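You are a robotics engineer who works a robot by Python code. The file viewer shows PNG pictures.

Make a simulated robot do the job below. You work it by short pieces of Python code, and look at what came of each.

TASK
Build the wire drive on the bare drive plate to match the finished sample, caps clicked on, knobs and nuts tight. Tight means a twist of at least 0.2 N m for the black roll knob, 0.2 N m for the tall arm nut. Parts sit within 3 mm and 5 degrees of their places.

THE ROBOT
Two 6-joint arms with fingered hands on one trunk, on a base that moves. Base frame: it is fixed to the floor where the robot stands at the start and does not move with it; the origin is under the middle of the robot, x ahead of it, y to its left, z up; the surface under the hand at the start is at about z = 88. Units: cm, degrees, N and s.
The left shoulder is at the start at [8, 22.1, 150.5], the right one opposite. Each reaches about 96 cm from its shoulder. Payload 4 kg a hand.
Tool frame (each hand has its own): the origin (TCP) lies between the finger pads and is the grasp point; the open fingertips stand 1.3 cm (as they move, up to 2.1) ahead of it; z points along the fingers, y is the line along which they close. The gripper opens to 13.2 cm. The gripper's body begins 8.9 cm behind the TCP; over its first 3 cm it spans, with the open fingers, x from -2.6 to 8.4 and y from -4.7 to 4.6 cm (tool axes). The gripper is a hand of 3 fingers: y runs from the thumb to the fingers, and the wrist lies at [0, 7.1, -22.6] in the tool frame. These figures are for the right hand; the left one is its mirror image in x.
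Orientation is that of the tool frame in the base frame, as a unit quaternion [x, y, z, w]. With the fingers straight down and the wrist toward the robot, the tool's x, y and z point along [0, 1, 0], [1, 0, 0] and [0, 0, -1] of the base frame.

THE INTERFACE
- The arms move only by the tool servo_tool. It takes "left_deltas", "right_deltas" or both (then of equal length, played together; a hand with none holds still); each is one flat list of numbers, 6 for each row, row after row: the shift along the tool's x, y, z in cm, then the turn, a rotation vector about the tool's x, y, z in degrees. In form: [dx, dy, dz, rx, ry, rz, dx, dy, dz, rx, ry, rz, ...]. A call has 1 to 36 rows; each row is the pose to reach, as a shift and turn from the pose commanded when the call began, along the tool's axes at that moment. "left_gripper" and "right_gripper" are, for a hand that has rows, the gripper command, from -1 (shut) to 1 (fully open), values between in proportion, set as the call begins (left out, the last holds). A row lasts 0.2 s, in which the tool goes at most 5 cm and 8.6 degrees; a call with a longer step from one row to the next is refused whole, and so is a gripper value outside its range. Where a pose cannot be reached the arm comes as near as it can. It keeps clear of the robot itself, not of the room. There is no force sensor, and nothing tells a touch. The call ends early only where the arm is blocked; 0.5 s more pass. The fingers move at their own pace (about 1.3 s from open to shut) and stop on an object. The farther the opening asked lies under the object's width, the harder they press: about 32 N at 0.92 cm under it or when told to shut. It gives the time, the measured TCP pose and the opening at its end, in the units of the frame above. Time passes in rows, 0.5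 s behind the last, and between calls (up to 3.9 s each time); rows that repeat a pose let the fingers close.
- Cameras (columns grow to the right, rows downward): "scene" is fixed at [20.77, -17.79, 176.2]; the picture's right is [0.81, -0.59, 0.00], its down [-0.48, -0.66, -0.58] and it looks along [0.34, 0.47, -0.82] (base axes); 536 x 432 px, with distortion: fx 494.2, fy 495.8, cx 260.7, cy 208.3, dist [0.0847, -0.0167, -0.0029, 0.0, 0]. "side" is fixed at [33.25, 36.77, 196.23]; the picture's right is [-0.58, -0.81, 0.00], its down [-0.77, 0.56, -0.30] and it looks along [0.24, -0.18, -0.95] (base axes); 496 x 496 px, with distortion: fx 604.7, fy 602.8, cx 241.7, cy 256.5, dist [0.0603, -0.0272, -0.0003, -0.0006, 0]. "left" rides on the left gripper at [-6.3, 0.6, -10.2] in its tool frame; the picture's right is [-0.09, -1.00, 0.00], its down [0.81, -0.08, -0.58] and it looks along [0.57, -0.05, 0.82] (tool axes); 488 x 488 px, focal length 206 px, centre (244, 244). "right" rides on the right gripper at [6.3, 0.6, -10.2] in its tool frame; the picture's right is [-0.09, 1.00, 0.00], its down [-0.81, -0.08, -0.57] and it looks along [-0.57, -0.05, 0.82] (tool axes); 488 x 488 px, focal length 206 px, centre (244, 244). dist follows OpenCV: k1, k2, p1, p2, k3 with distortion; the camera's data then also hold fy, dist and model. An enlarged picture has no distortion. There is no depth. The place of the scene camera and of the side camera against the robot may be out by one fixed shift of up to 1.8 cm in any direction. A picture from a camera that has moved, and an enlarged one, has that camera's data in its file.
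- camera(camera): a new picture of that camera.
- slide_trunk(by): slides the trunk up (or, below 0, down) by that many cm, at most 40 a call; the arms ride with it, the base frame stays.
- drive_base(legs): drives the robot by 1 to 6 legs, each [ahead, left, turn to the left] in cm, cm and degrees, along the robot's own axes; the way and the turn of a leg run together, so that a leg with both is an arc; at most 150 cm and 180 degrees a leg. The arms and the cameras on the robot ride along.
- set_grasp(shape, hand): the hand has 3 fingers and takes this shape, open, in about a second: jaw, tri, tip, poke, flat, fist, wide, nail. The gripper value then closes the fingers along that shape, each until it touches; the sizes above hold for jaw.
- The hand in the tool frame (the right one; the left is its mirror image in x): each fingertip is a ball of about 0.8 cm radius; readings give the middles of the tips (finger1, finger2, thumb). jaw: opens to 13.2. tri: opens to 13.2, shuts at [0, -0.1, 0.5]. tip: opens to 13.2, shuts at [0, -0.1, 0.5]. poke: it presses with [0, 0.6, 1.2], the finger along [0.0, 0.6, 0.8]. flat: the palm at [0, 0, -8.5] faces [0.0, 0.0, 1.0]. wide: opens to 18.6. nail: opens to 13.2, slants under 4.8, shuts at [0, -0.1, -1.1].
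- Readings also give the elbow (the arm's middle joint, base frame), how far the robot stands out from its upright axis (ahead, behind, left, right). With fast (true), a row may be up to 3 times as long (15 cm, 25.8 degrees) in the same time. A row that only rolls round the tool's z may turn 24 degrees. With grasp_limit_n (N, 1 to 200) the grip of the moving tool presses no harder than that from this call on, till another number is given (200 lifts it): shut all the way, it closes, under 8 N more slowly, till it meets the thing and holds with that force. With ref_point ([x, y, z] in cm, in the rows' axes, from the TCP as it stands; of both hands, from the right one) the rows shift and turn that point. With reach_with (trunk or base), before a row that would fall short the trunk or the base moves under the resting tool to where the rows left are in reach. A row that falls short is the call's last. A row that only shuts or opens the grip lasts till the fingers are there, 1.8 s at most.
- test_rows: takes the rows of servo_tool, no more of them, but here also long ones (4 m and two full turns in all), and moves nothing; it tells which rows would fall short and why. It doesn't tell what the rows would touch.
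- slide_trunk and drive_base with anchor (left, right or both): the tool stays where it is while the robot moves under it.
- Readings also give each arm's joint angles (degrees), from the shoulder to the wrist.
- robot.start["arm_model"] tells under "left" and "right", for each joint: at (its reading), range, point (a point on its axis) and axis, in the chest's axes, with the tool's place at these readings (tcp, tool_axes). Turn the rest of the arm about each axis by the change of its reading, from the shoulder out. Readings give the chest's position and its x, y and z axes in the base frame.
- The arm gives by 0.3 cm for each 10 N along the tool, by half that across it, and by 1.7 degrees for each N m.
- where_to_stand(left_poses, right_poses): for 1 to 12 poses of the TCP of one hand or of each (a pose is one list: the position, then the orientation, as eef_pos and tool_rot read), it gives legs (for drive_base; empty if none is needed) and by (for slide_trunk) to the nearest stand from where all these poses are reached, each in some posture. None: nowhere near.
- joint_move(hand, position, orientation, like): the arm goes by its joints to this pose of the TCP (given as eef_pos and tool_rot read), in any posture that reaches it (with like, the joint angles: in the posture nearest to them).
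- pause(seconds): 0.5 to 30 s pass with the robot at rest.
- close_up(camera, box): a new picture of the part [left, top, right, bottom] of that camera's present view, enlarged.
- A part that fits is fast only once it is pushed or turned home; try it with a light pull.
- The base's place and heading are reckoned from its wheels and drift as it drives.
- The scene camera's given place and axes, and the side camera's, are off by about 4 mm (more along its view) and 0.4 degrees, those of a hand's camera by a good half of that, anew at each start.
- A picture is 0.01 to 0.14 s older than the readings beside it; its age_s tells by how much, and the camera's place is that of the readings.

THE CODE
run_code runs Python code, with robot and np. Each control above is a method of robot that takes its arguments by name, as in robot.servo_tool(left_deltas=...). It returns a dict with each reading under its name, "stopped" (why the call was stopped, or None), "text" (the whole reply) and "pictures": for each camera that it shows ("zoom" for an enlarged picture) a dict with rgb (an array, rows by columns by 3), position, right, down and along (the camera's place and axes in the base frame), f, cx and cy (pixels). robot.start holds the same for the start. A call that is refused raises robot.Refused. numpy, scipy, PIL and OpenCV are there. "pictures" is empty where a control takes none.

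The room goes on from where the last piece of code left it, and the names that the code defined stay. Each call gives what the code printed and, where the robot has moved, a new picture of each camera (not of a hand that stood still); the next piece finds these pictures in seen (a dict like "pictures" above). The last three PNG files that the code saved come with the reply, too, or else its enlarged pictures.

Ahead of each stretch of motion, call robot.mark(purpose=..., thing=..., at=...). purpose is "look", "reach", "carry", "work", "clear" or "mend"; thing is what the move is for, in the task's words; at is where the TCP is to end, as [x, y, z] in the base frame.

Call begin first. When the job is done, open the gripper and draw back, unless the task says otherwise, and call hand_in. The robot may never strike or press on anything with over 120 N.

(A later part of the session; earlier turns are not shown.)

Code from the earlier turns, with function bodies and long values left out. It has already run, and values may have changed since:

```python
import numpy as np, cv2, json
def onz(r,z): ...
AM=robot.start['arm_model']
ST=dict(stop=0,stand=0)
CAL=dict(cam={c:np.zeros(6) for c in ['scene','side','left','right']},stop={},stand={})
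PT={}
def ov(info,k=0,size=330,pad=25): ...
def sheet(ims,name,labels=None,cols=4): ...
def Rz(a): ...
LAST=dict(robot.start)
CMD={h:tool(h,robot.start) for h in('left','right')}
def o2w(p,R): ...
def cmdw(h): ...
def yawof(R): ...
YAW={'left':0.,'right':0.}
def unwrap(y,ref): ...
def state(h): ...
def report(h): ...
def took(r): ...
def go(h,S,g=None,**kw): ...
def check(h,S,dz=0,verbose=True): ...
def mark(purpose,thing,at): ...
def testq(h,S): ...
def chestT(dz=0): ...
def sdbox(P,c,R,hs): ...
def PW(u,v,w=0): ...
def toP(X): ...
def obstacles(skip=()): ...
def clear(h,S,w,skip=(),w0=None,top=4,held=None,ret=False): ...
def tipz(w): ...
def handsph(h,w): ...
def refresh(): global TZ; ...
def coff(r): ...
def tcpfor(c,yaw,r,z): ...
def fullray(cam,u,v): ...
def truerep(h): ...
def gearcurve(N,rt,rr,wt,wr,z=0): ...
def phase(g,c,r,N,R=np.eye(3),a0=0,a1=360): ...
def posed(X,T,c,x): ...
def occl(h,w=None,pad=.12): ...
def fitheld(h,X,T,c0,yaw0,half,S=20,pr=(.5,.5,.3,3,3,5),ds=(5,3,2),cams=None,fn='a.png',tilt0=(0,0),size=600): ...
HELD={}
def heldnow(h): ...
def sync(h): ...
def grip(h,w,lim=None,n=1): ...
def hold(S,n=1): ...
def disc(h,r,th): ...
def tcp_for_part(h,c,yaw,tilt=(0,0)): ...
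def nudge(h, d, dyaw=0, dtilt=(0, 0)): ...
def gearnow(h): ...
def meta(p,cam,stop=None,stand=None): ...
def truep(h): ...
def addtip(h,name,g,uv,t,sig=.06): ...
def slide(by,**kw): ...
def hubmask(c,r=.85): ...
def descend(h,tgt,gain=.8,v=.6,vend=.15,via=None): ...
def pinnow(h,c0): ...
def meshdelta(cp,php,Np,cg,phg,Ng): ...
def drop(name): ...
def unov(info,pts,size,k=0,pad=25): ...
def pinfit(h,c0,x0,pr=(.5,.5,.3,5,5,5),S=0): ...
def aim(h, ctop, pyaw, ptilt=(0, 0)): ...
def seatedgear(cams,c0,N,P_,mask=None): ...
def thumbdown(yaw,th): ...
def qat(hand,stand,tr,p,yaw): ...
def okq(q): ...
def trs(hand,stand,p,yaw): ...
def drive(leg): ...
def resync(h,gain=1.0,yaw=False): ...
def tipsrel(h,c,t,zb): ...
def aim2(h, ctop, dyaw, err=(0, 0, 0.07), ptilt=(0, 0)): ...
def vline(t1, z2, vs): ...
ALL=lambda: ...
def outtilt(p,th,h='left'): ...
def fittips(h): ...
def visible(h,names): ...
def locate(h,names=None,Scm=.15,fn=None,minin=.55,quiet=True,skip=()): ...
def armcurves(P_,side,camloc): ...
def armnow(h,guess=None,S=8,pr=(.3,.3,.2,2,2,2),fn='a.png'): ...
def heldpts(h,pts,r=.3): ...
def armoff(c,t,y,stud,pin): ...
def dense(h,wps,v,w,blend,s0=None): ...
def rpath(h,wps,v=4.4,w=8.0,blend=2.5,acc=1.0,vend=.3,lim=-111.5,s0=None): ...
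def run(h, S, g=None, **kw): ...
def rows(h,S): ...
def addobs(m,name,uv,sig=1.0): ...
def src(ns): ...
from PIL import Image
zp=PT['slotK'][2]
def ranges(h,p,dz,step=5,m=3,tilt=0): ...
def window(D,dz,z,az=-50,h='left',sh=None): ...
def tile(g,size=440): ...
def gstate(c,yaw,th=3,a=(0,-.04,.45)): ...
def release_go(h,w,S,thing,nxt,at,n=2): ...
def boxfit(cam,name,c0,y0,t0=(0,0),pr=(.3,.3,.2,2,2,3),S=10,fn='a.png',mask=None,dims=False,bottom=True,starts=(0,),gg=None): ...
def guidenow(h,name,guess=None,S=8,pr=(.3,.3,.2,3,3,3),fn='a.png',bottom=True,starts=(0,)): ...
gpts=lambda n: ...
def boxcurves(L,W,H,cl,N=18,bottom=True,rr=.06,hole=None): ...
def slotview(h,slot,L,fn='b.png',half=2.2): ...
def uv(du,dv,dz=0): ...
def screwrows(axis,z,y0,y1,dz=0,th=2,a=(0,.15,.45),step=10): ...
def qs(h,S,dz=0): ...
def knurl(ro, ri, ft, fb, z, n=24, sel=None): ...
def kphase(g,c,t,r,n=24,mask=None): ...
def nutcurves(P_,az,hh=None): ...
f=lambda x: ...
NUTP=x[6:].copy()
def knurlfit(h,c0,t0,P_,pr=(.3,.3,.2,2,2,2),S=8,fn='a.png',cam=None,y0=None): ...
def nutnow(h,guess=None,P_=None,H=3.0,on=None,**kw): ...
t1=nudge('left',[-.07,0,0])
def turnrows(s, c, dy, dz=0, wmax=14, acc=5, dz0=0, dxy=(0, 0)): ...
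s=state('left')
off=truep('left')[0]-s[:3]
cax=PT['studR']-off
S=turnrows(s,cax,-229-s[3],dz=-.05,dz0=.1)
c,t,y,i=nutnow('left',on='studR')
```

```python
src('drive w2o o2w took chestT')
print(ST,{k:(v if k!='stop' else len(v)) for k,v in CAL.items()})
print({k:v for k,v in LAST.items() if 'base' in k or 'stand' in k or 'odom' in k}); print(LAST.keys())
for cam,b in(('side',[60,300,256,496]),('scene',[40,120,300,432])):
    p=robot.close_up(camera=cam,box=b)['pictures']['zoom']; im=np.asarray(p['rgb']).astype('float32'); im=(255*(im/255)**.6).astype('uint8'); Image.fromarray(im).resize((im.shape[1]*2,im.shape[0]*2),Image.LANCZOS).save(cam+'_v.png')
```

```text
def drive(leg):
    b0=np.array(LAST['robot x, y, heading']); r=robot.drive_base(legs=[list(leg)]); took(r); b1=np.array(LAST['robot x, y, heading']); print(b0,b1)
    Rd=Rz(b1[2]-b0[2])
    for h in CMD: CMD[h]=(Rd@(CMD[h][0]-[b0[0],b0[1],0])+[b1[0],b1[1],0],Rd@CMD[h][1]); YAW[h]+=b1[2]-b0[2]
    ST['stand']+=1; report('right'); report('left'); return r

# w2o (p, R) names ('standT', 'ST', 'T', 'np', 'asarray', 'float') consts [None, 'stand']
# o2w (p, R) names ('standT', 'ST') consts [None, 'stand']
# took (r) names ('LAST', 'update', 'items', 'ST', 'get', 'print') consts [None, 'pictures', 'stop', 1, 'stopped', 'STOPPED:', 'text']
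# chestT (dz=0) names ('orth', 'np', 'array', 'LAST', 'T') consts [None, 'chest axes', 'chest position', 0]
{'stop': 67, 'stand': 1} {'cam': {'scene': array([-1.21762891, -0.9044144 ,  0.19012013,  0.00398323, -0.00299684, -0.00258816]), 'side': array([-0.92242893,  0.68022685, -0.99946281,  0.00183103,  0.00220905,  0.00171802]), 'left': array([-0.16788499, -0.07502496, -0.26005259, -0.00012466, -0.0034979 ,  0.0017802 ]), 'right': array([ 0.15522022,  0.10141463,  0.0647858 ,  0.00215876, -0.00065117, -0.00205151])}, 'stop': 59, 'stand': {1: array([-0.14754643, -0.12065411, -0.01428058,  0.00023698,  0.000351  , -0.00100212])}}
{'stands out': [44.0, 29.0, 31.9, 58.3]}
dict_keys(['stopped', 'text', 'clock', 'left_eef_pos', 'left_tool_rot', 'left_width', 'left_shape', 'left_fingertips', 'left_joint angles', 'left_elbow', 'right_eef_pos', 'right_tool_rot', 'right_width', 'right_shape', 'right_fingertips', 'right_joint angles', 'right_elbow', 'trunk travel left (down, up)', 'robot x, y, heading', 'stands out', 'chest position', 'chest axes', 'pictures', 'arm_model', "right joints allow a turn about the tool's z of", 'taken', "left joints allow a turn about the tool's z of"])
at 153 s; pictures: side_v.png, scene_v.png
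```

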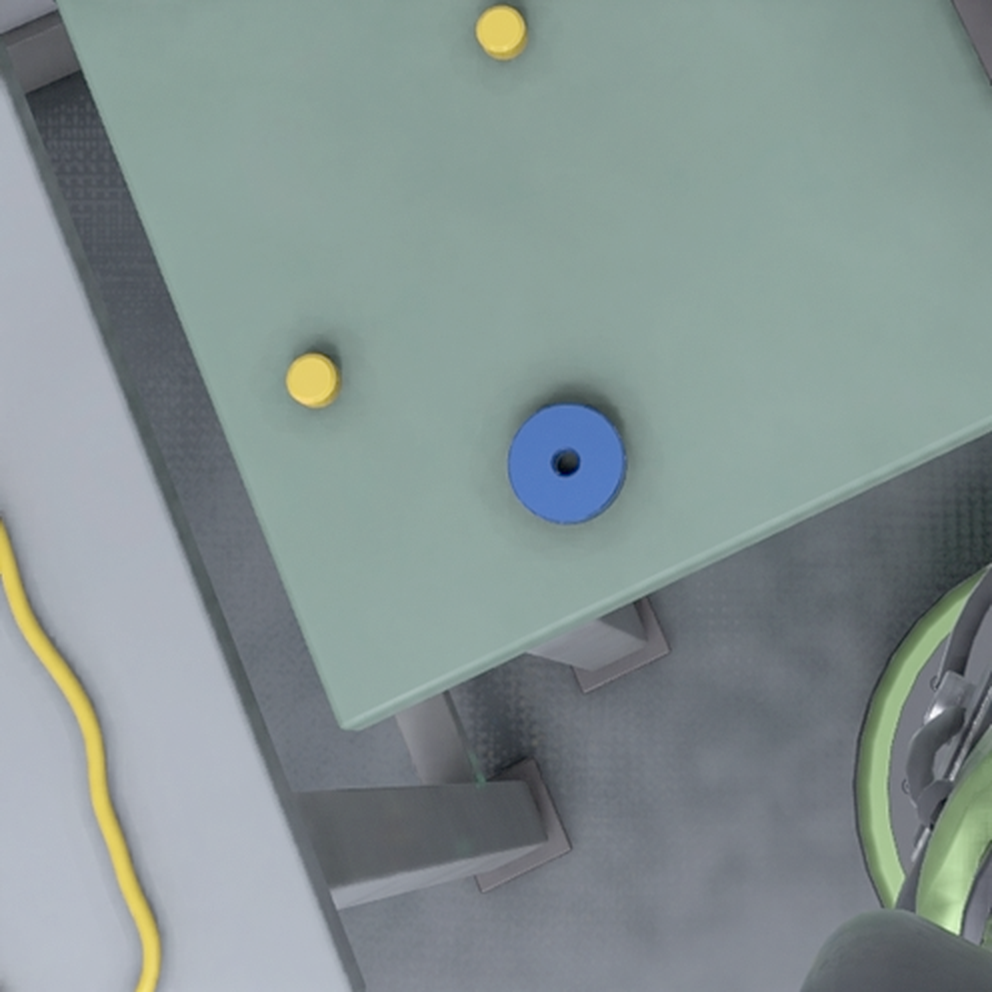

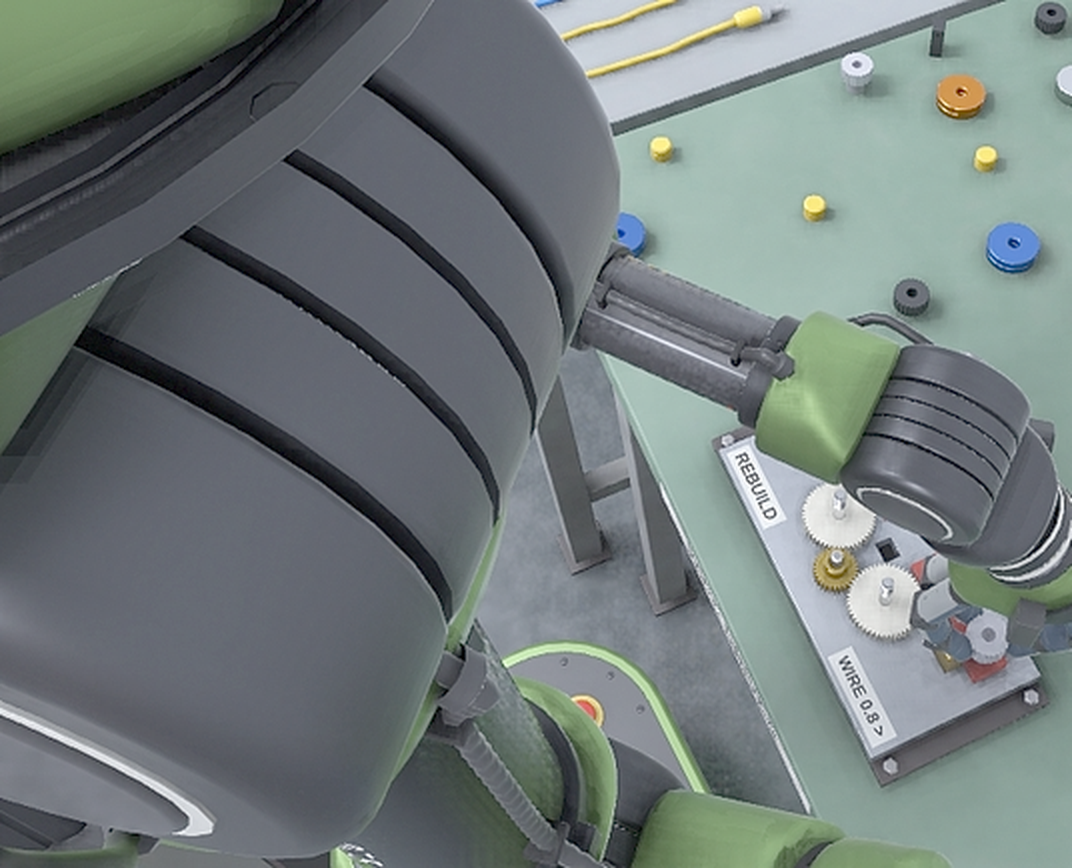

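```python
f2=lambda u,v:(60+u/992*196,300+v/992*196)
for n,uv_,z in(('greenleg',(667,650),0),('greenleg2',(585,692),0),('greyleg',(570,847),0),('greyleg2',(525,757),0),('greyleg3',(483,892),0),('base',(855,790),25),('base',(880,680),25),('base',(990,565),25),('base',(880,905),25),('greentop',(350,730),88),('greytop',(365,990),86)):
    print(n,onz(fullray('side',*f2(*uv_)),z).round(1))
print(LAST['robot x, y, heading'],LAST['trunk travel left (down, up)'],LAST["left joints allow a turn about the tool's z of"]); print(LAST['text'][:1500])
```

```text
greenleg [47.1 46.7  0. ]
greenleg2 [48.  52.2  0. ]
greyleg [41.2 57.8  0. ]
greyleg2 [47.1 57.2  0. ]
greyleg3 [42.2 63.4  0. ]
base [33.6 41.5 25. ]
base [37.4 37.2 25. ]
base [38.7 28.9 25. ]
base [28.2 43.7 25. ]
greentop [45.  52.9 88. ]
greytop [37.9 57.2 86. ]
[13.92, 21.46, -6.8] [-83.7, 0.3] [0.0, -340.0]
clock: 152.5
left_eef_pos: [48.83, 0.29, 93.81]
left_tool_rot: [-0.35, 0.936, 0.032, -0.005]
left_width: 1.81
left_shape: jaw
left_fingertips: [[-1.2, 1.38, 0.46], [1.17, 1.72, 0.4], [0.0, -1.73, 0.36]]
left_joint angles: [-54.7, 7.9, 0.0, 80.1, -10.1, -52.7, -164.1]
left_elbow: [28.74, 34.52, 121.63]
right_eef_pos: [38.12, -33.08, 112.55]
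right_tool_rot: [0.086, 0.996, 0.002, 0.001]
right_width: 5.47
right_shape: jaw
right_fingertips: [[1.21, 3.57, 0.46], [-1.19, 3.4, 0.46], [-0.02, -3.75, 0.39]]
right_joint angles: [43.7, -5.0, 0.0, 126.2, -28.9, -92.3, -139.5]
right_elbow: [19.59, -1.94, 120.81]
left joints allow a turn about the tool's z of: [0.0, -340.0]
trunk travel left (down, up): [-83.7, 0.3]
robot x, y, heading: [13.92, 21.46, -6.8]
stands out: [44.0, 29.0, 31.9, 58.3]
chest position: [13.98, 21.16, 158.5]
chest axes: [[0.9927, -0.1209, -0.0008], [0.1209, 0.9927, 0.001], [0.0007, -0.0011, 1.0]]
at 153 s; pictures: none, as the robot has not moved
```

```python
def drive2(leg,anchor=None):
    b0=np.array(LAST['robot x, y, heading']); kw={} if anchor is None else dict(anchor=anchor)
    r=robot.drive_base(legs=[list(leg)],**kw); took(r); b1=np.array(LAST['robot x, y, heading']); print(b0,b1)
    Rd=Rz(b1[2]-b0[2])
    for h in CMD:
        if anchor not in(h,'both'): CMD[h]=(Rd@(CMD[h][0]-[b0[0],b0[1],0])+[b1[0],b1[1],0],Rd@CMD[h][1]); YAW[h]+=b1[2]-b0[2]
    k=ST['stand']; ST['stand']+=1; CAL['stand'][k+1]=CAL['stand'][k].copy(); report('right'); report('left'); return r
NUT={'R':[(0,4.526),(120.8,4.487)]}
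mark('work','tall arm nut',state('left')[:3]); grip('left',3.9,200,n=1); cn,tn,yn=c.copy(),t.copy(),y; HELD.pop('left')
drive2([-.4,3.0,0],'left'); locate('left')
c,t,y,i=knurlfit('left',cn,np.zeros(2),NUTP,y0=yn); print(c.round(3),toP(c).round(3),t.round(2),y,yn)
C,c_=chestT(); shL=o2w(C@np.array(AM['left']['point'][1])+c_,C)[0]; print(shL,np.linalg.norm(shL[:2]-PT['studR'][:2]),CAL['stand'])
```

```text
left t 154.0 pos [48.69  0.31 93.53] yaw -229.05 tilt [3.36 1.88] | err [-0.24  0.06  0.06] -0.06 [ 0.48 -0.18] w 3.82 tips [[-1.18, 2.82, 0.57], [1.21, 2.7, 0.49], [-0.01, -2.8, 0.5]] q [-54.6, 7.9, 0.0, 79.8, -10.1, -52.4, -164.1] chest 158.5
[13.93 21.47 -6.8 ] [13.85 24.39 -7.  ]
right t 155.4 pos [ 37.92 -30.21 112.54] yaw 79.96 tilt [ 0.35 -0.12] | err [ 0.14 -0.03 -0.48] 0.15 [ 0.36 -0.14] w 5.47 tips [[1.21, 3.57, 0.46], [-1.19, 3.4, 0.46], [-0.02, -3.75, 0.39]] q [43.7, -5.0, 0.0, 126.3, -28.8, -92.3, -139.5] chest 158.39
left t 155.4 pos [48.74  0.15 93.59] yaw -229.05 tilt [3.36 1.88] | err [-0.19 -0.1   0.12] -0.06 [ 0.48 -0.18] w 3.79 tips [[-1.18, 2.82, 0.57], [1.21, 2.7, 0.49], [-0.06, -2.75, 0.48]] q [-56.4, 12.4, 0.0, 73.9, -11.6, -51.4, -161.6] chest 158.39
seen ['slotK', 'shaftR', 'shaftP', 'pinR', 'orange1'] bad []
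true [48.8    0.144 93.581] yaw -229.06 tilt [3.27 1.78] true-cmd [-0.214 -0.051  0.11 ] TZ 87.963
[48.44   0.229 94.024] [9.008 3.022 4.471] [-0.05 -0.  ] -87.75039888444147 -87.6413601140014
[ 23.88895054  44.55051858 158.49105226] 50.664094460693825 {1: array([-0.14765235, -0.12057845, -0.00902391,  0.00023521,  0.00035114, -0.0010021 ]), 2: array([-0.07736606, -0.18007165, -0.0211956 ,  0.00004317,  0.0000209 , -0.00011976])}
at 155 s; pictures: scene, right, left, side, a.png
```

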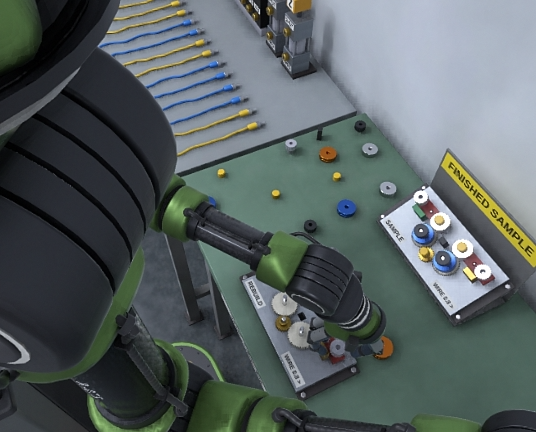

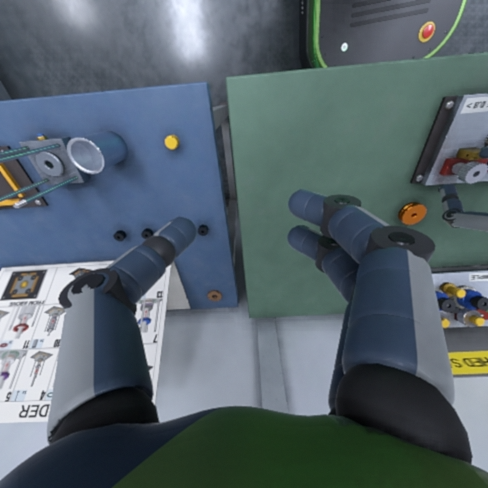

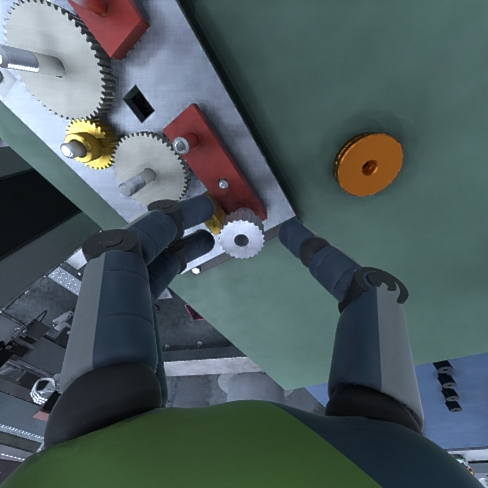

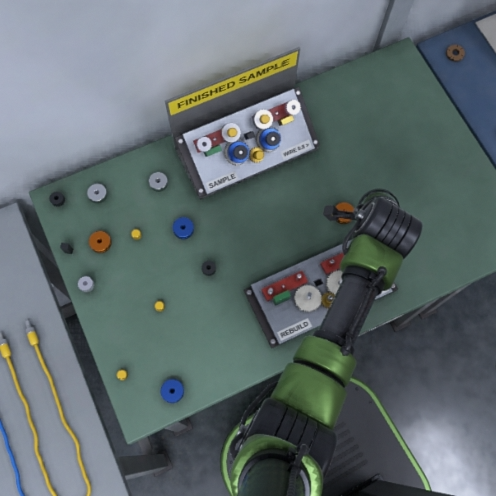

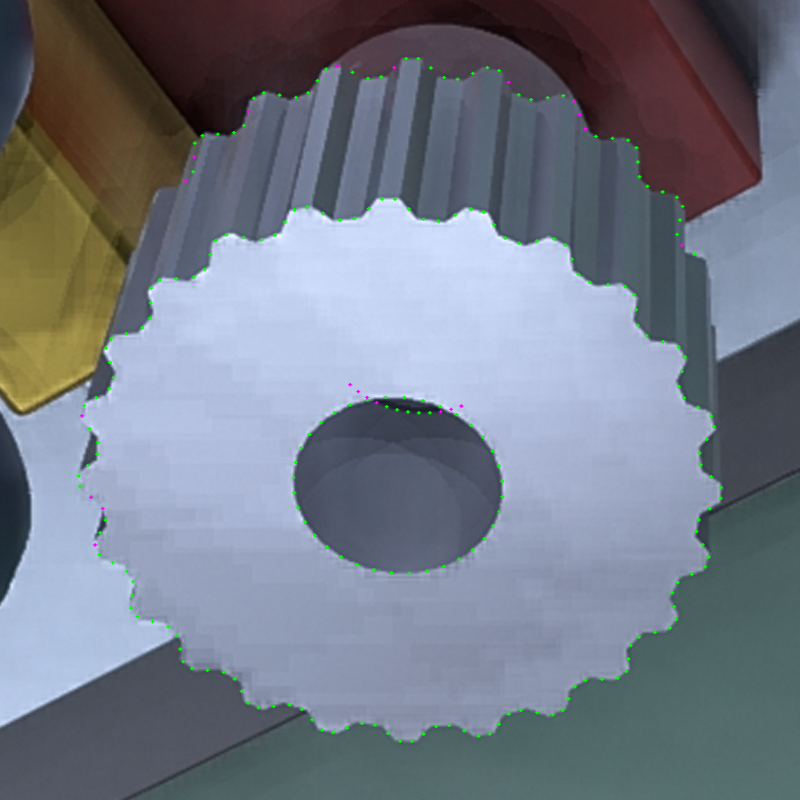

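```python
def profile(D,wmax,acc):
    n=2
    while True:
        v=np.minimum(wmax,acc*np.minimum(np.arange(1,n+1),np.arange(n,0,-1)))
        if v.sum()>=abs(D): return np.cumsum(v)/v.sum()
        n+=1
def spinrows(h,c,y1,off,a=(.12,.15,.45),th=2,wmax=22,acc=8,nb=4,lift=0):
    s=state(h); f=profile(y1-s[3],wmax,acc); d0=s-(gstate(c,s[3],th,a)-np.r_[off,0,0,0]); out=[]
    for k,u in enumerate(f):
        g=gstate(c,s[3]+(y1-s[3])*u,th,a)-np.r_[off,0,0,0]; out.append(g+d0*max(0,1-(k+1)/nb)+[0,0,lift*min(1,(k+1)/3,(len(f)-1-k)/3),0,0,0])
    return np.array(out)
OFF=np.array([-.2,-.02,.1])
S=spinrows('left',np.r_[PT['studR'][:2],c[2]-.45],106,OFF); print(S.round(2)); check('left',S); clear('left',S+np.r_[OFF,0,0,0],3.8,skip=('studR',)); testq('left',S)
```

```text
[[  48.97    0.22   93.58 -221.42    2.34    2.05]
 [  48.93    0.28   93.69 -206.37    1.57    2.16]
 [  48.86    0.35   93.81 -185.67    0.54    2.17]
 [  48.77    0.41   93.92 -164.97   -0.52    1.93]
 [  48.7     0.45   93.92 -144.27   -1.17    1.62]
 [  48.63    0.46   93.92 -123.57   -1.67    1.11]
 [  48.56    0.44   93.92 -102.87   -1.95    0.45]
 [  48.5     0.4    93.92  -82.17   -1.98   -0.27]
 [  48.45    0.34   93.92  -61.47   -1.76   -0.96]
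 [  48.44    0.27   93.92  -40.77   -1.31   -1.51]
 [  48.44    0.2    93.92  -20.08   -0.69   -1.88]
 [  48.48    0.13   93.92    0.62    0.02   -2.  ]
 [  48.53    0.08   93.92   21.32    0.73   -1.86]
 [  48.6     0.05   93.92   42.02    1.34   -1.49]
 [  48.67    0.05   93.92   62.72    1.78   -0.92]
 [  48.74    0.07   93.92   83.42    1.99   -0.23]
 [  48.78    0.11   93.92   98.47    1.98    0.29]
 [  48.8     0.13   93.92  106.      1.92    0.55]]
rows 18 ikerr 0.00 margin 4.6 qmin [ -61.   11.    0.   36.  -38. -110. -152.] qmax [-47.  37.   0.  76.  39. -50. 161.] qend [-52.  11.   0.  76.  12. -50. 161.]
clear [(0.69, 'brass', (0, 29)), (1.36, 'arm2', (6, 42)), (1.76, 'pinR', (6, 44)), (1.82, 'shaftR', (8, 39))]
every row is in reach
at 155 s; pictures: scene, side
```

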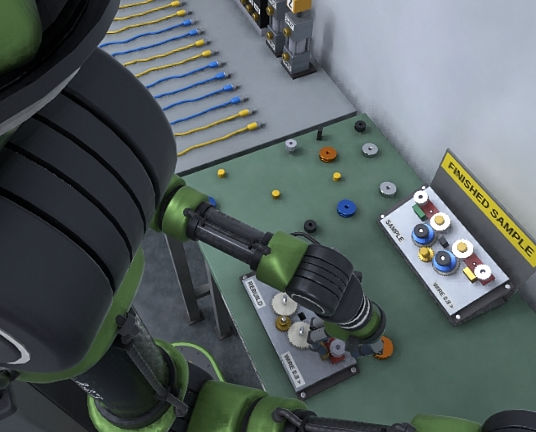

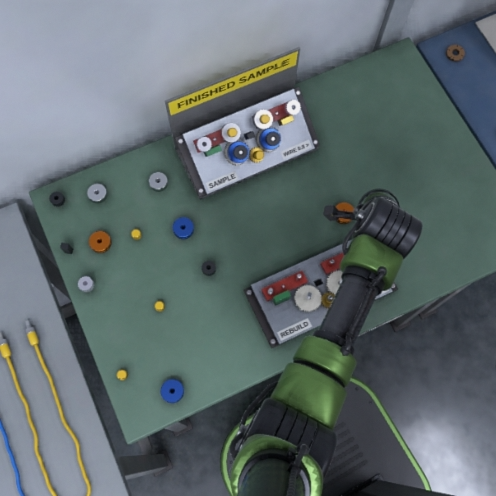

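```python
cn,yn=c.copy(),y
S=spinrows('left',np.r_[PT['studR'][:2],c[2]-.45],110,OFF,wmax=21)
mark('work','tall arm nut',S[-1,:3]); run('left',hold(S)); locate('left')
c,t,y,i=nutnow('left',(cn,np.zeros(2),yn),on='studR')
```

```text
left t 160.0 pos [48.5   0.11 94.21] yaw 109.92 tilt [2.05 0.24] | err [-0.31 -0.03  0.29] -0.08 [ 0.17 -0.44] w 3.79 tips [[-1.18, 2.82, 0.57], [1.21, 2.7, 0.49], [-0.06, -2.75, 0.48]] q [-53.8, 10.8, 0.0, 76.6, 7.0, -50.0, 167.9] chest 158.35
seen ['slotK', 'shaftL', 'shaftP', 'pinR', 'orange1'] bad []
true [48.521  0.16  94.152] yaw 109.98 tilt [2.09 0.34] true-cmd [-0.277 -0.003  0.235] TZ 87.964
top [48.436  0.231 94.023] w 4.469 tilt [-0.06 -0.04] yaw -87.75 (exp -87.75) inl 0.94 in tool [0.057 0.091 0.132] bottom-studR [-0.001 -0.004 -1.372]
tips r,z over bottom [(3.01, -0.33), (2.86, -0.27), (2.83, -0.45)]
at 160 s; pictures: scene, left, side, a.png
```

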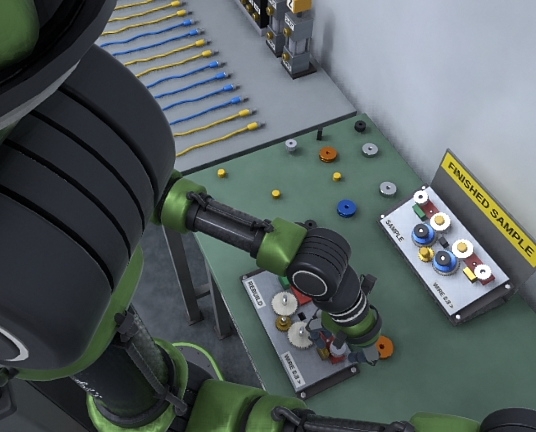

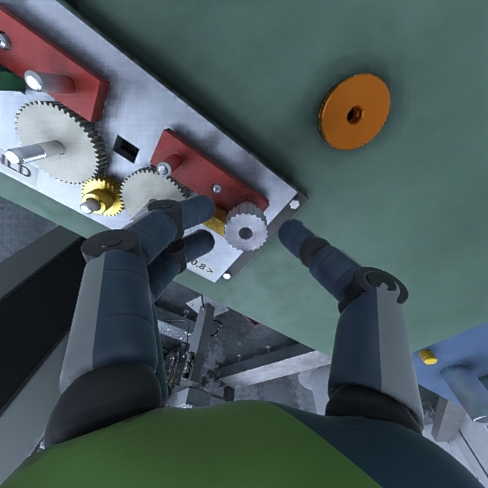

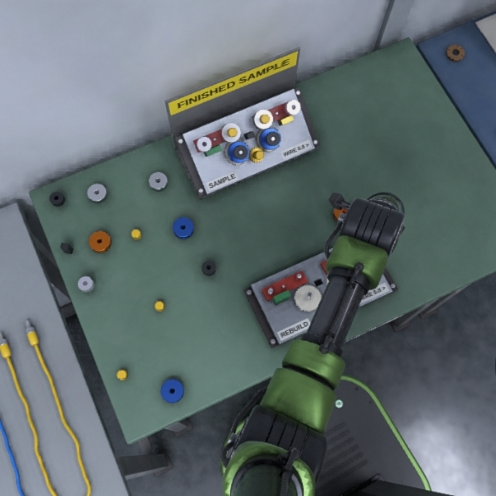

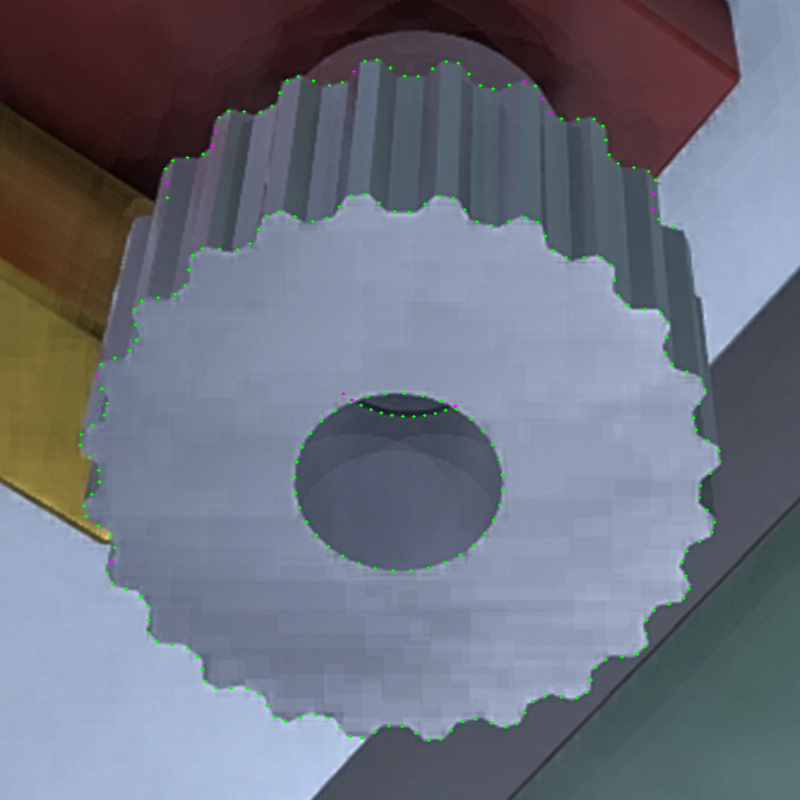

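```python
def stroke(h,c,y1,off,dz=-.12,depth=.5,lim=12,n=6,a=(.15,.18,.45),th=2,wmax=17,acc=6,off0=None):
    s=state(h); off0=off if off0 is None else off0
    g0=gstate(np.r_[c[:2],c[2]-depth],s[3],th,a)-np.r_[off0,0,0,0]; f=profile(y1-s[3],wmax,acc); out=[g0]*n
    for k,u in enumerate(f):
        m=min(1,(k+1)/5); out.append(gstate(np.r_[c[:2],c[2]-depth+dz*u],s[3]+(y1-s[3])*u,th,a)-np.r_[off0*(1-m)+off*m,0,0,0])
    return np.array(out)
OFF=np.array([-.22,-.02,.16]); cn,yn=c.copy(),y
S=stroke('left',np.r_[PT['studR'][:2],c[2]],-232,OFF,off0=np.array([-.26,0,.25])); print(len(S)); check('left',S); clear('left',S+np.r_[OFF,0,0,0],1.8,skip=('studR',))
mark('work','tall arm nut',S[-1,:3]); run('left',hold(S),0,grasp_limit_n=12); locate('left'); c,t,y,i=nutnow('left',on='studR'); print('turned',yn-y)
```

```text
29
rows 29 ikerr 0.00 margin 5.3 qmin [ -61.   11.    0.   35.  -38. -110. -167.] qmax [-47.  37.   0.  75.  39. -49. 166.] qend [ -55.   11.    0.   75.   -8.  -49. -167.]
clear [(0.73, 'brass', (17, 44)), (1.69, 'pinR', (19, 44)), (1.78, 'arm2', (19, 39)), (2.22, 'shaftR', (17, 38))]
left t 166.6 pos [48.81  0.11 93.79] yaw -232.40 tilt [2.03 0.45] | err [-0.09 -0.08  0.1 ] -0.40 [ 0.46 -0.78] w 1.77 tips [[-1.21, 1.36, 0.4], [1.24, 1.75, 0.49], [-0.01, -1.69, 0.4]] q [-56.1, 11.0, 0.0, 75.8, -9.6, -49.4, -165.9] chest 158.48
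seen ['slotK', 'shaftR', 'shaftP', 'pinR', 'orange1'] bad []
true [48.837  0.218 93.76 ] yaw -232.38 tilt [1.98 0.46] true-cmd [-0.07   0.02   0.081] TZ 87.966
top [48.762  0.252 93.627] w 4.071 tilt [-1.95  1.53] yaw -69.24 (exp -70.11) inl 0.14 in tool [0.041 0.068 0.135] bottom-studR [ 0.242 -0.082 -1.767]
tips r,z over bottom [(1.81, -0.14), (2.07, -0.35), (1.75, -0.34)]
turned -18.508961140715613
at 167 s; pictures: scene, left, side, a.png
```

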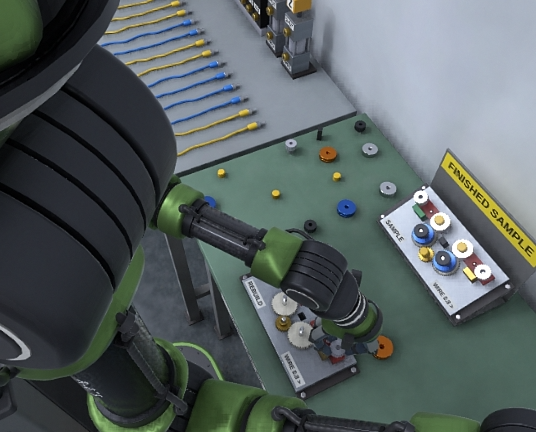

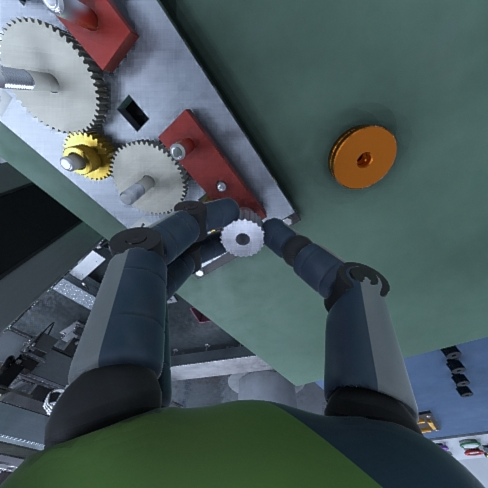

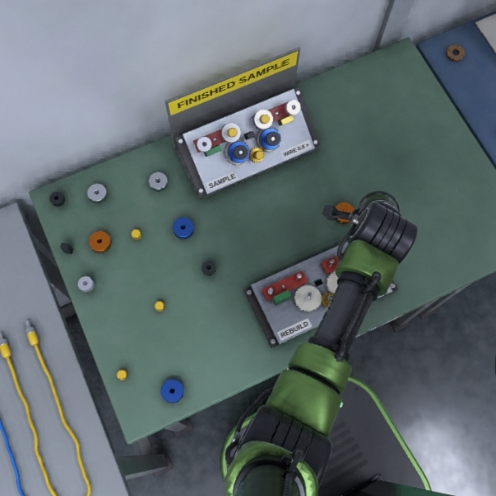

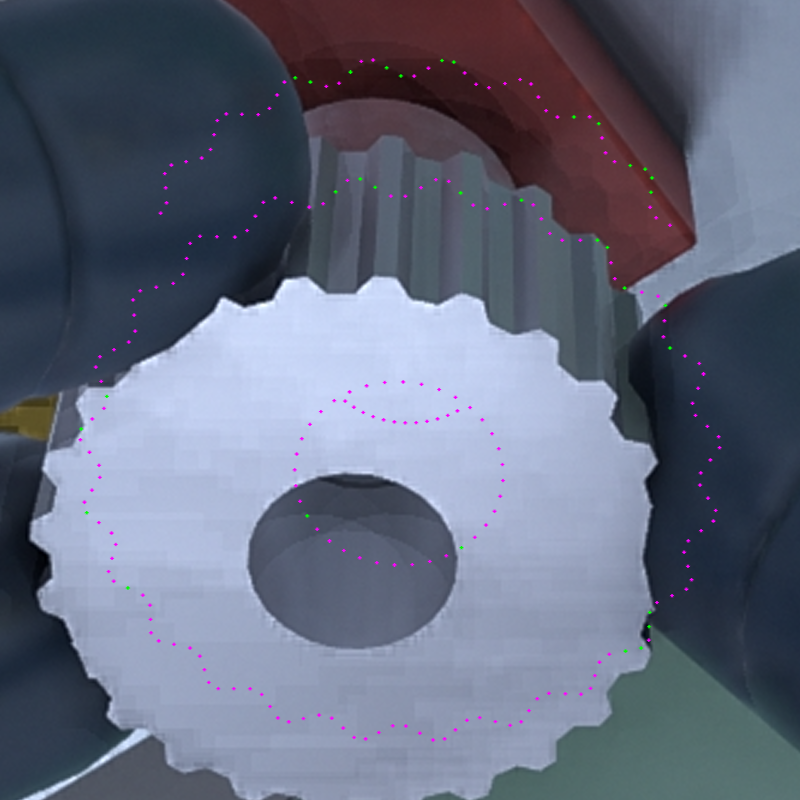

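```python
def screwnow(h,on,z,yexp,P_=None,H=3.0,**kw):
    best=None
    for dz in(0,-.15,.15,-.3):
        r=knurlfit(h,np.r_[PT[on][:2],z+dz],np.zeros(2),NUTP if P_ is None else P_,y0=yexp,pr=(.05,.05,.3,.5,.5,2),fn=None)
        if best is None or r[3]['inl']>best[3]['inl']: best=r
        if r[3]['inl']>.7: break
    c,t,y,info=best; sheet([ov(info,0,700)],'a.png'); p,R=truep(h)
    print('w %.3f'%toP(c)[2],'off',(c-PT[on])[:2].round(3),'tilt',t.round(2),'yaw %.2f (exp %.2f, lag %.2f)'%(y,yexp,y-yexp),'inl %.2f'%info['inl'],'in tool',(R.T@(c-p)).round(3)); tipsrel(h,c,t,0)
    return c,t,y,info
c,t,y,i=screwnow('left','studR',93.9,yn-342.36)
```

```text
w 4.352 off [ 0.005 -0.02 ] tilt [0.14 0.04] yaw -427.90 (exp -430.11, lag 2.21) inl 0.82 in tool [ 0.313  0.239 -0.144]
tips r,z over bottom [(1.91, -0.49), (1.78, -0.6), (1.94, -0.6)]
at 167 s; pictures: a.png
```

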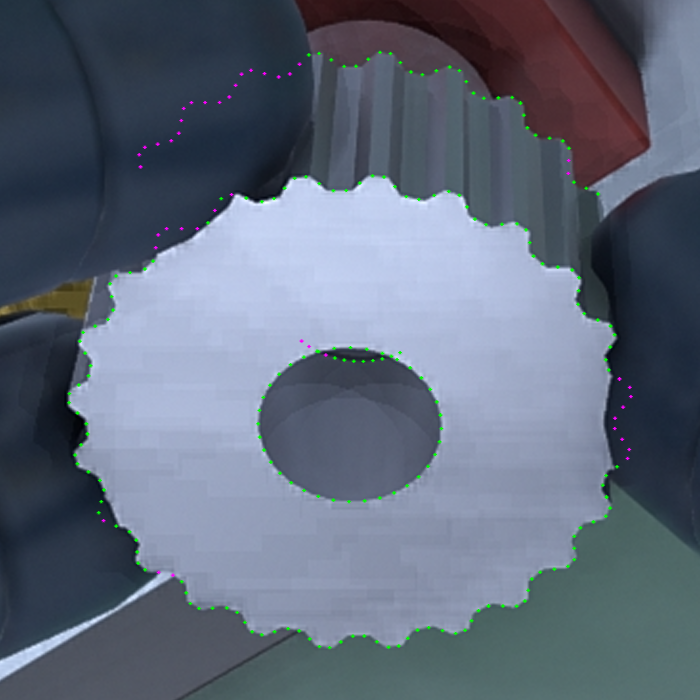

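```python
AS=(.2,.2,.45)
def cycle(h,on,c,y,y0,y1,off,offret,thing,P_=None,lim=12,depth=.45,wopen=3.7,pitch=.125,wmax=20,th=2,n=5,a=AS,aret=(.14,.14,.45),skip=()):
    ax=np.r_[PT[on][:2],c[2]]
    S=spinrows(h,ax-[0,0,depth],y0,offret,a=aret,wmax=23,acc=9,th=th); S=np.vstack([state(h),S,S[-1]])
    mark('work',thing,S[-1,:3]); r=run(h,S,wopen,grasp_limit_n=200,quiet=True)
    if r is None or r.get('stopped'): print('STOP'); return None
    p,R=locate(h); c,t,y,i=screwnow(h,on,c[2],y,P_); s=state(h); off0=p-s[:3]; yh=unwrap(yawof(R),s[3])
    S=stroke(h,np.r_[PT[on][:2],c[2]],y1,off,dz=-pitch*abs(y1-y0)/360,depth=depth,n=n,a=a,th=th,wmax=wmax,acc=7,off0=off0)
    mark('work',thing,S[-1,:3]); r=run(h,hold(S),0,grasp_limit_n=lim)
    if r is None or r.get('stopped'): print('STOP'); return None
    p,R=locate(h); d=unwrap(yawof(R),state(h)[3])-yh; c2,t,y2,i=screwnow(h,on,c[2]+pitch*d/360,y+d,P_)
    print('== hand turned %.1f, advance %.3f (full: %.3f)'%(d,c[2]-c2[2],-pitch*d/360)); return c2,y2
OFF=np.array([-.2,-.02,.12]); OFFR=np.array([-.25,0,.2])
for k in range(2):
    r=cycle('left','studR',c,y,110,-233,OFF,OFFR,'tall arm nut')
    if r is None: break
    adv=c[2]-r[0][2]; c,y=r
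    if adv<.085: break
```

```text
seen ['slotK', 'shaftL', 'shaftP', 'pinR', 'orange1'] bad []
true [48.625  0.168 93.866] yaw 109.90 tilt [2.24 0.39] true-cmd [-0.242  0.039  0.168] TZ 87.966
w 4.348 off [-0.003 -0.003] tilt [ 0.02 -0.04] yaw -427.99 (exp -427.90, lag -0.08) inl 0.95 in tool [ 0.156  0.123 -0.034]
tips r,z over bottom [(2.81, -0.61), (2.74, -0.5), (2.83, -0.54)]
left t 177.1 pos [48.95  0.27 93.72] yaw -233.42 tilt [2.21 0.61] | err [0.02 0.07 0.06] -0.42 [ 0.61 -0.59] w 1.54 tips [[-1.18, 1.31, 0.57], [1.23, 1.74, 0.48], [-0.03, -1.65, 0.43]] q [-55.9, 11.1, 0.0, 75.6, -8.5, -49.5, -167.5] chest 158.42
seen ['slotK', 'shaftR', 'shaftP', 'pinR', 'orange1'] bad [('shaftR', np.float64(0.045)), ('shaftP', np.float64(0.059))]
true [48.814  0.272 93.773] yaw -233.33 tilt [2.21 0.66] true-cmd [-0.092  0.084  0.106] TZ 87.965
w 4.275 off [0.014 0.037] tilt [-0.13  0.13] yaw -769.69 (exp -771.22, lag 1.53) inl 0.79 in tool [ 0.291  0.215 -0.053]
tips r,z over bottom [(1.85, -0.56), (1.8, -0.49), (1.87, -0.55)]
== hand turned -343.2, advance 0.074 (full: 0.119)
at 177 s; pictures: scene, side, a.png
```

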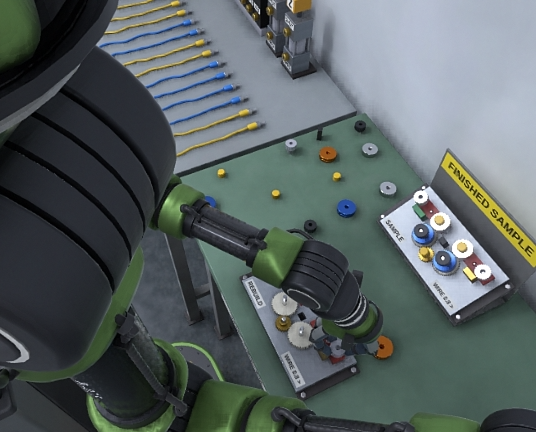

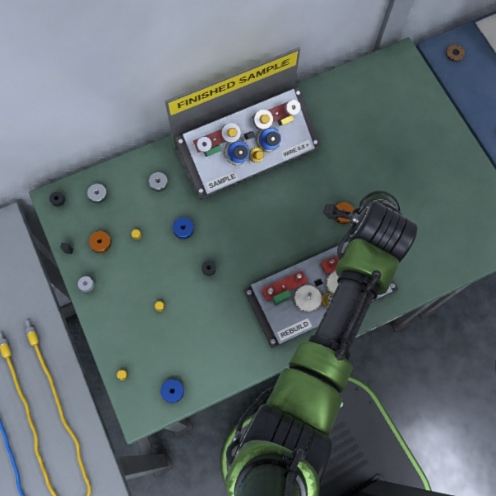

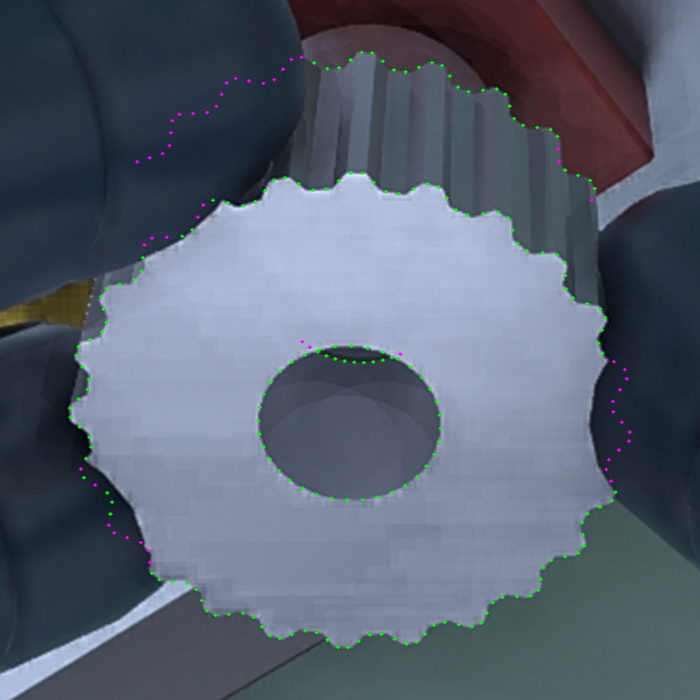

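```python
c[2]=zp+4.23
c,y=cycle('left','studR',c,y,110,-233,OFF,OFFR,'tall arm nut')
```

```text
seen ['slotK', 'shaftP', 'pinR', 'orange1'] bad []
true [48.663  0.131 93.765] yaw 109.96 tilt [2.23 0.4 ] true-cmd [-0.212 -0.022  0.189] TZ 87.966
w 4.235 off [ 0.004 -0.008] tilt [0.07 0.03] yaw -769.93 (exp -769.69, lag -0.24) inl 0.90 in tool [ 0.175  0.163 -0.021]
tips r,z over bottom [(2.77, -0.51), (2.72, -0.41), (2.9, -0.52)]
left t 188.4 pos [48.88  0.25 93.61] yaw -233.58 tilt [2.17 0.36] | err [-0.05  0.05  0.06] -0.58 [ 0.57 -0.85] w 1.89 tips [[-1.23, 1.38, 0.45], [1.2, 1.71, 0.53], [0.02, -1.73, 0.36]] q [-56.1, 11.1, 0.0, 75.4, -9.0, -49.1, -167.1] chest 158.47
seen ['slotK', 'shaftR', 'shaftP', 'pinR', 'orange1'] bad []
true [48.785  0.205 93.644] yaw -233.31 tilt [2.19 0.42] true-cmd [-0.132  0.011  0.099] TZ 87.966
w 4.127 off [0.007 0.   ] tilt [-0.06  0.05] yaw -1107.18 (exp -1113.20, lag 6.02) inl 0.75 in tool [ 0.256  0.225 -0.035]
tips r,z over bottom [(1.9, -0.42), (1.77, -0.53), (1.96, -0.46)]
== hand turned -343.3, advance 0.108 (full: 0.119)
at 188 s; pictures: scene, left, side, a.png
```

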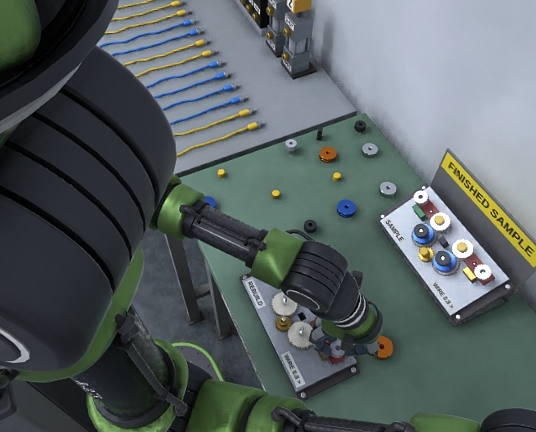

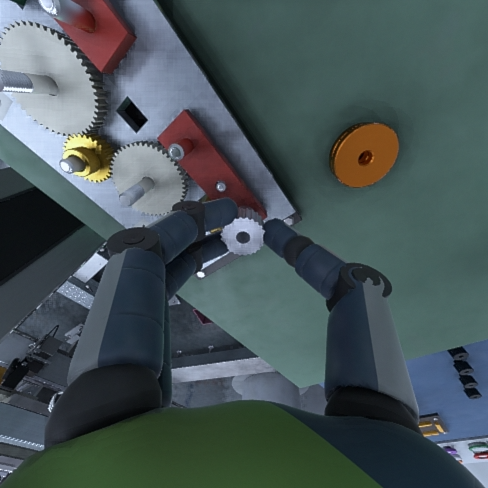

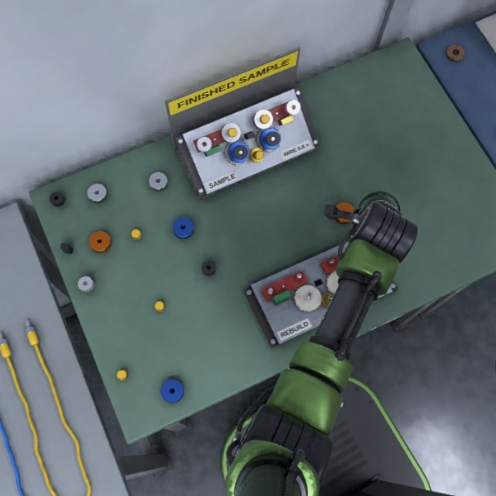

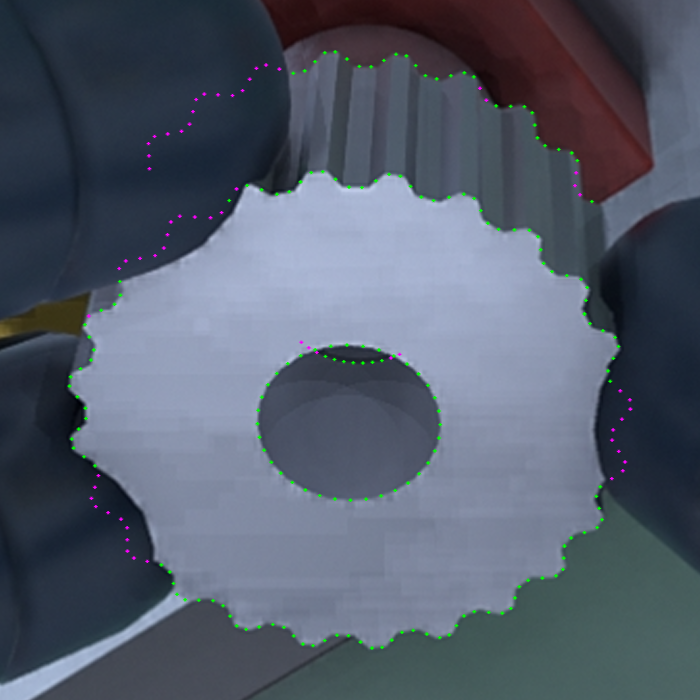

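```python
def backswing(h,on,c,y,y0,offret,thing,P_=None,depth=.45,wopen=3.7,th=2,aret=(.14,.14,.45)):
    S=spinrows(h,np.r_[PT[on][:2],c[2]-depth],y0,offret,a=aret,wmax=23,acc=9,th=th); S=np.vstack([state(h),S,S[-1]])
    mark('work',thing,S[-1,:3]); r=run(h,S,wopen,grasp_limit_n=200,quiet=True); assert r is not None and not r.get('stopped')
    locate(h); c,t,y,i=screwnow(h,on,c[2],y,P_); return c,y
def laststroke(h,on,c,y,steps,off,thing,P_=None,lim=20,depth=.45,n=6,th=2,a=AS,dzmax=.12):
    s=state(h); p,R=truep(h); off0=p-s[:3]; yh=unwrap(yawof(R),s[3]); ax=np.r_[PT[on][:2],c[2]-depth]
    out=[gstate(ax,s[3],th,a)-np.r_[off0,0,0,0]]*n
    for k,d in enumerate(np.cumsum(steps)):
        m=min(1,(k+1)/5); out.append(gstate(ax-[0,0,min(dzmax,d/360*.125)],s[3]-d,th,a)-np.r_[off0*(1-m)+off*m,0,0,0])
    S=np.array(out); mark('work',thing,S[-1,:3]); r=run(h,hold(S),0,grasp_limit_n=lim); assert r is not None
    p,R=locate(h); d=unwrap(yawof(R),state(h)[3])-yh; c2,t,y2,i=screwnow(h,on,c[2]-dzmax,y+d,P_)
    print('== hand turned %.1f, advance %.3f (full: %.3f); yaw true-cmd %.2f'%(d,c[2]-c2[2],-.125*d/360,unwrap(yawof(R),state(h)[3])-state(h)[3])); return c2,y2
c,y=backswing('left','studR',c,y,110,OFFR,'tall arm nut')
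steps=[7,14]+[20]*12+[16,12,9,7,6,6,5,5,4,3]; print(sum(steps),len(steps))
c,y=laststroke('left','studR',c,y,steps,OFF,'tall arm nut',lim=20,dzmax=.11)
```

```text
seen ['slotK', 'shaftP', 'orange1'] bad []
true [48.708  0.129 93.567] yaw 109.92 tilt [2.14 0.4 ] true-cmd [-0.165 -0.     0.085] TZ 87.965
w 4.106 off [0.011 0.005] tilt [-0.04  0.01] yaw -1107.62 (exp -1107.18, lag -0.44) inl 0.94 in tool [ 0.205  0.193 -0.088]
tips r,z over bottom [(2.86, -0.51), (2.58, -0.49), (2.85, -0.62)]
334 24
left t 201.1 pos [48.67  0.13 93.5 ] yaw -223.73 tilt [1.97 1.22] | err [-0.26 -0.12  0.08] 0.30 [ 0.58 -0.22] w 1.72 tips [[-1.1, 1.42, 0.48], [1.25, 1.41, 0.47], [-0.04, -1.72, 0.32]] q [-57.1, 11.6, 0.0, 74.6, -16.2, -51.4, -153.7] chest 158.39
seen ['slotK', 'shaftR', 'shaftP', 'pinR', 'orange1'] bad []
true [48.651  0.243 93.534] yaw -223.85 tilt [1.94 1.24] true-cmd [-0.282 -0.008  0.111] TZ 87.966
w 4.001 off [-0.     0.001] tilt [-0.08 -0.06] yaw -1440.29 (exp -1441.39, lag 1.10) inl 0.74 in tool [ 0.154  0.146 -0.019]
tips r,z over bottom [(1.8, -0.43), (1.68, -0.45), (1.86, -0.41)]
== hand turned -333.8, advance 0.104 (full: 0.116); yaw true-cmd 0.18
at 201 s; pictures: scene, left, side, a.png
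```

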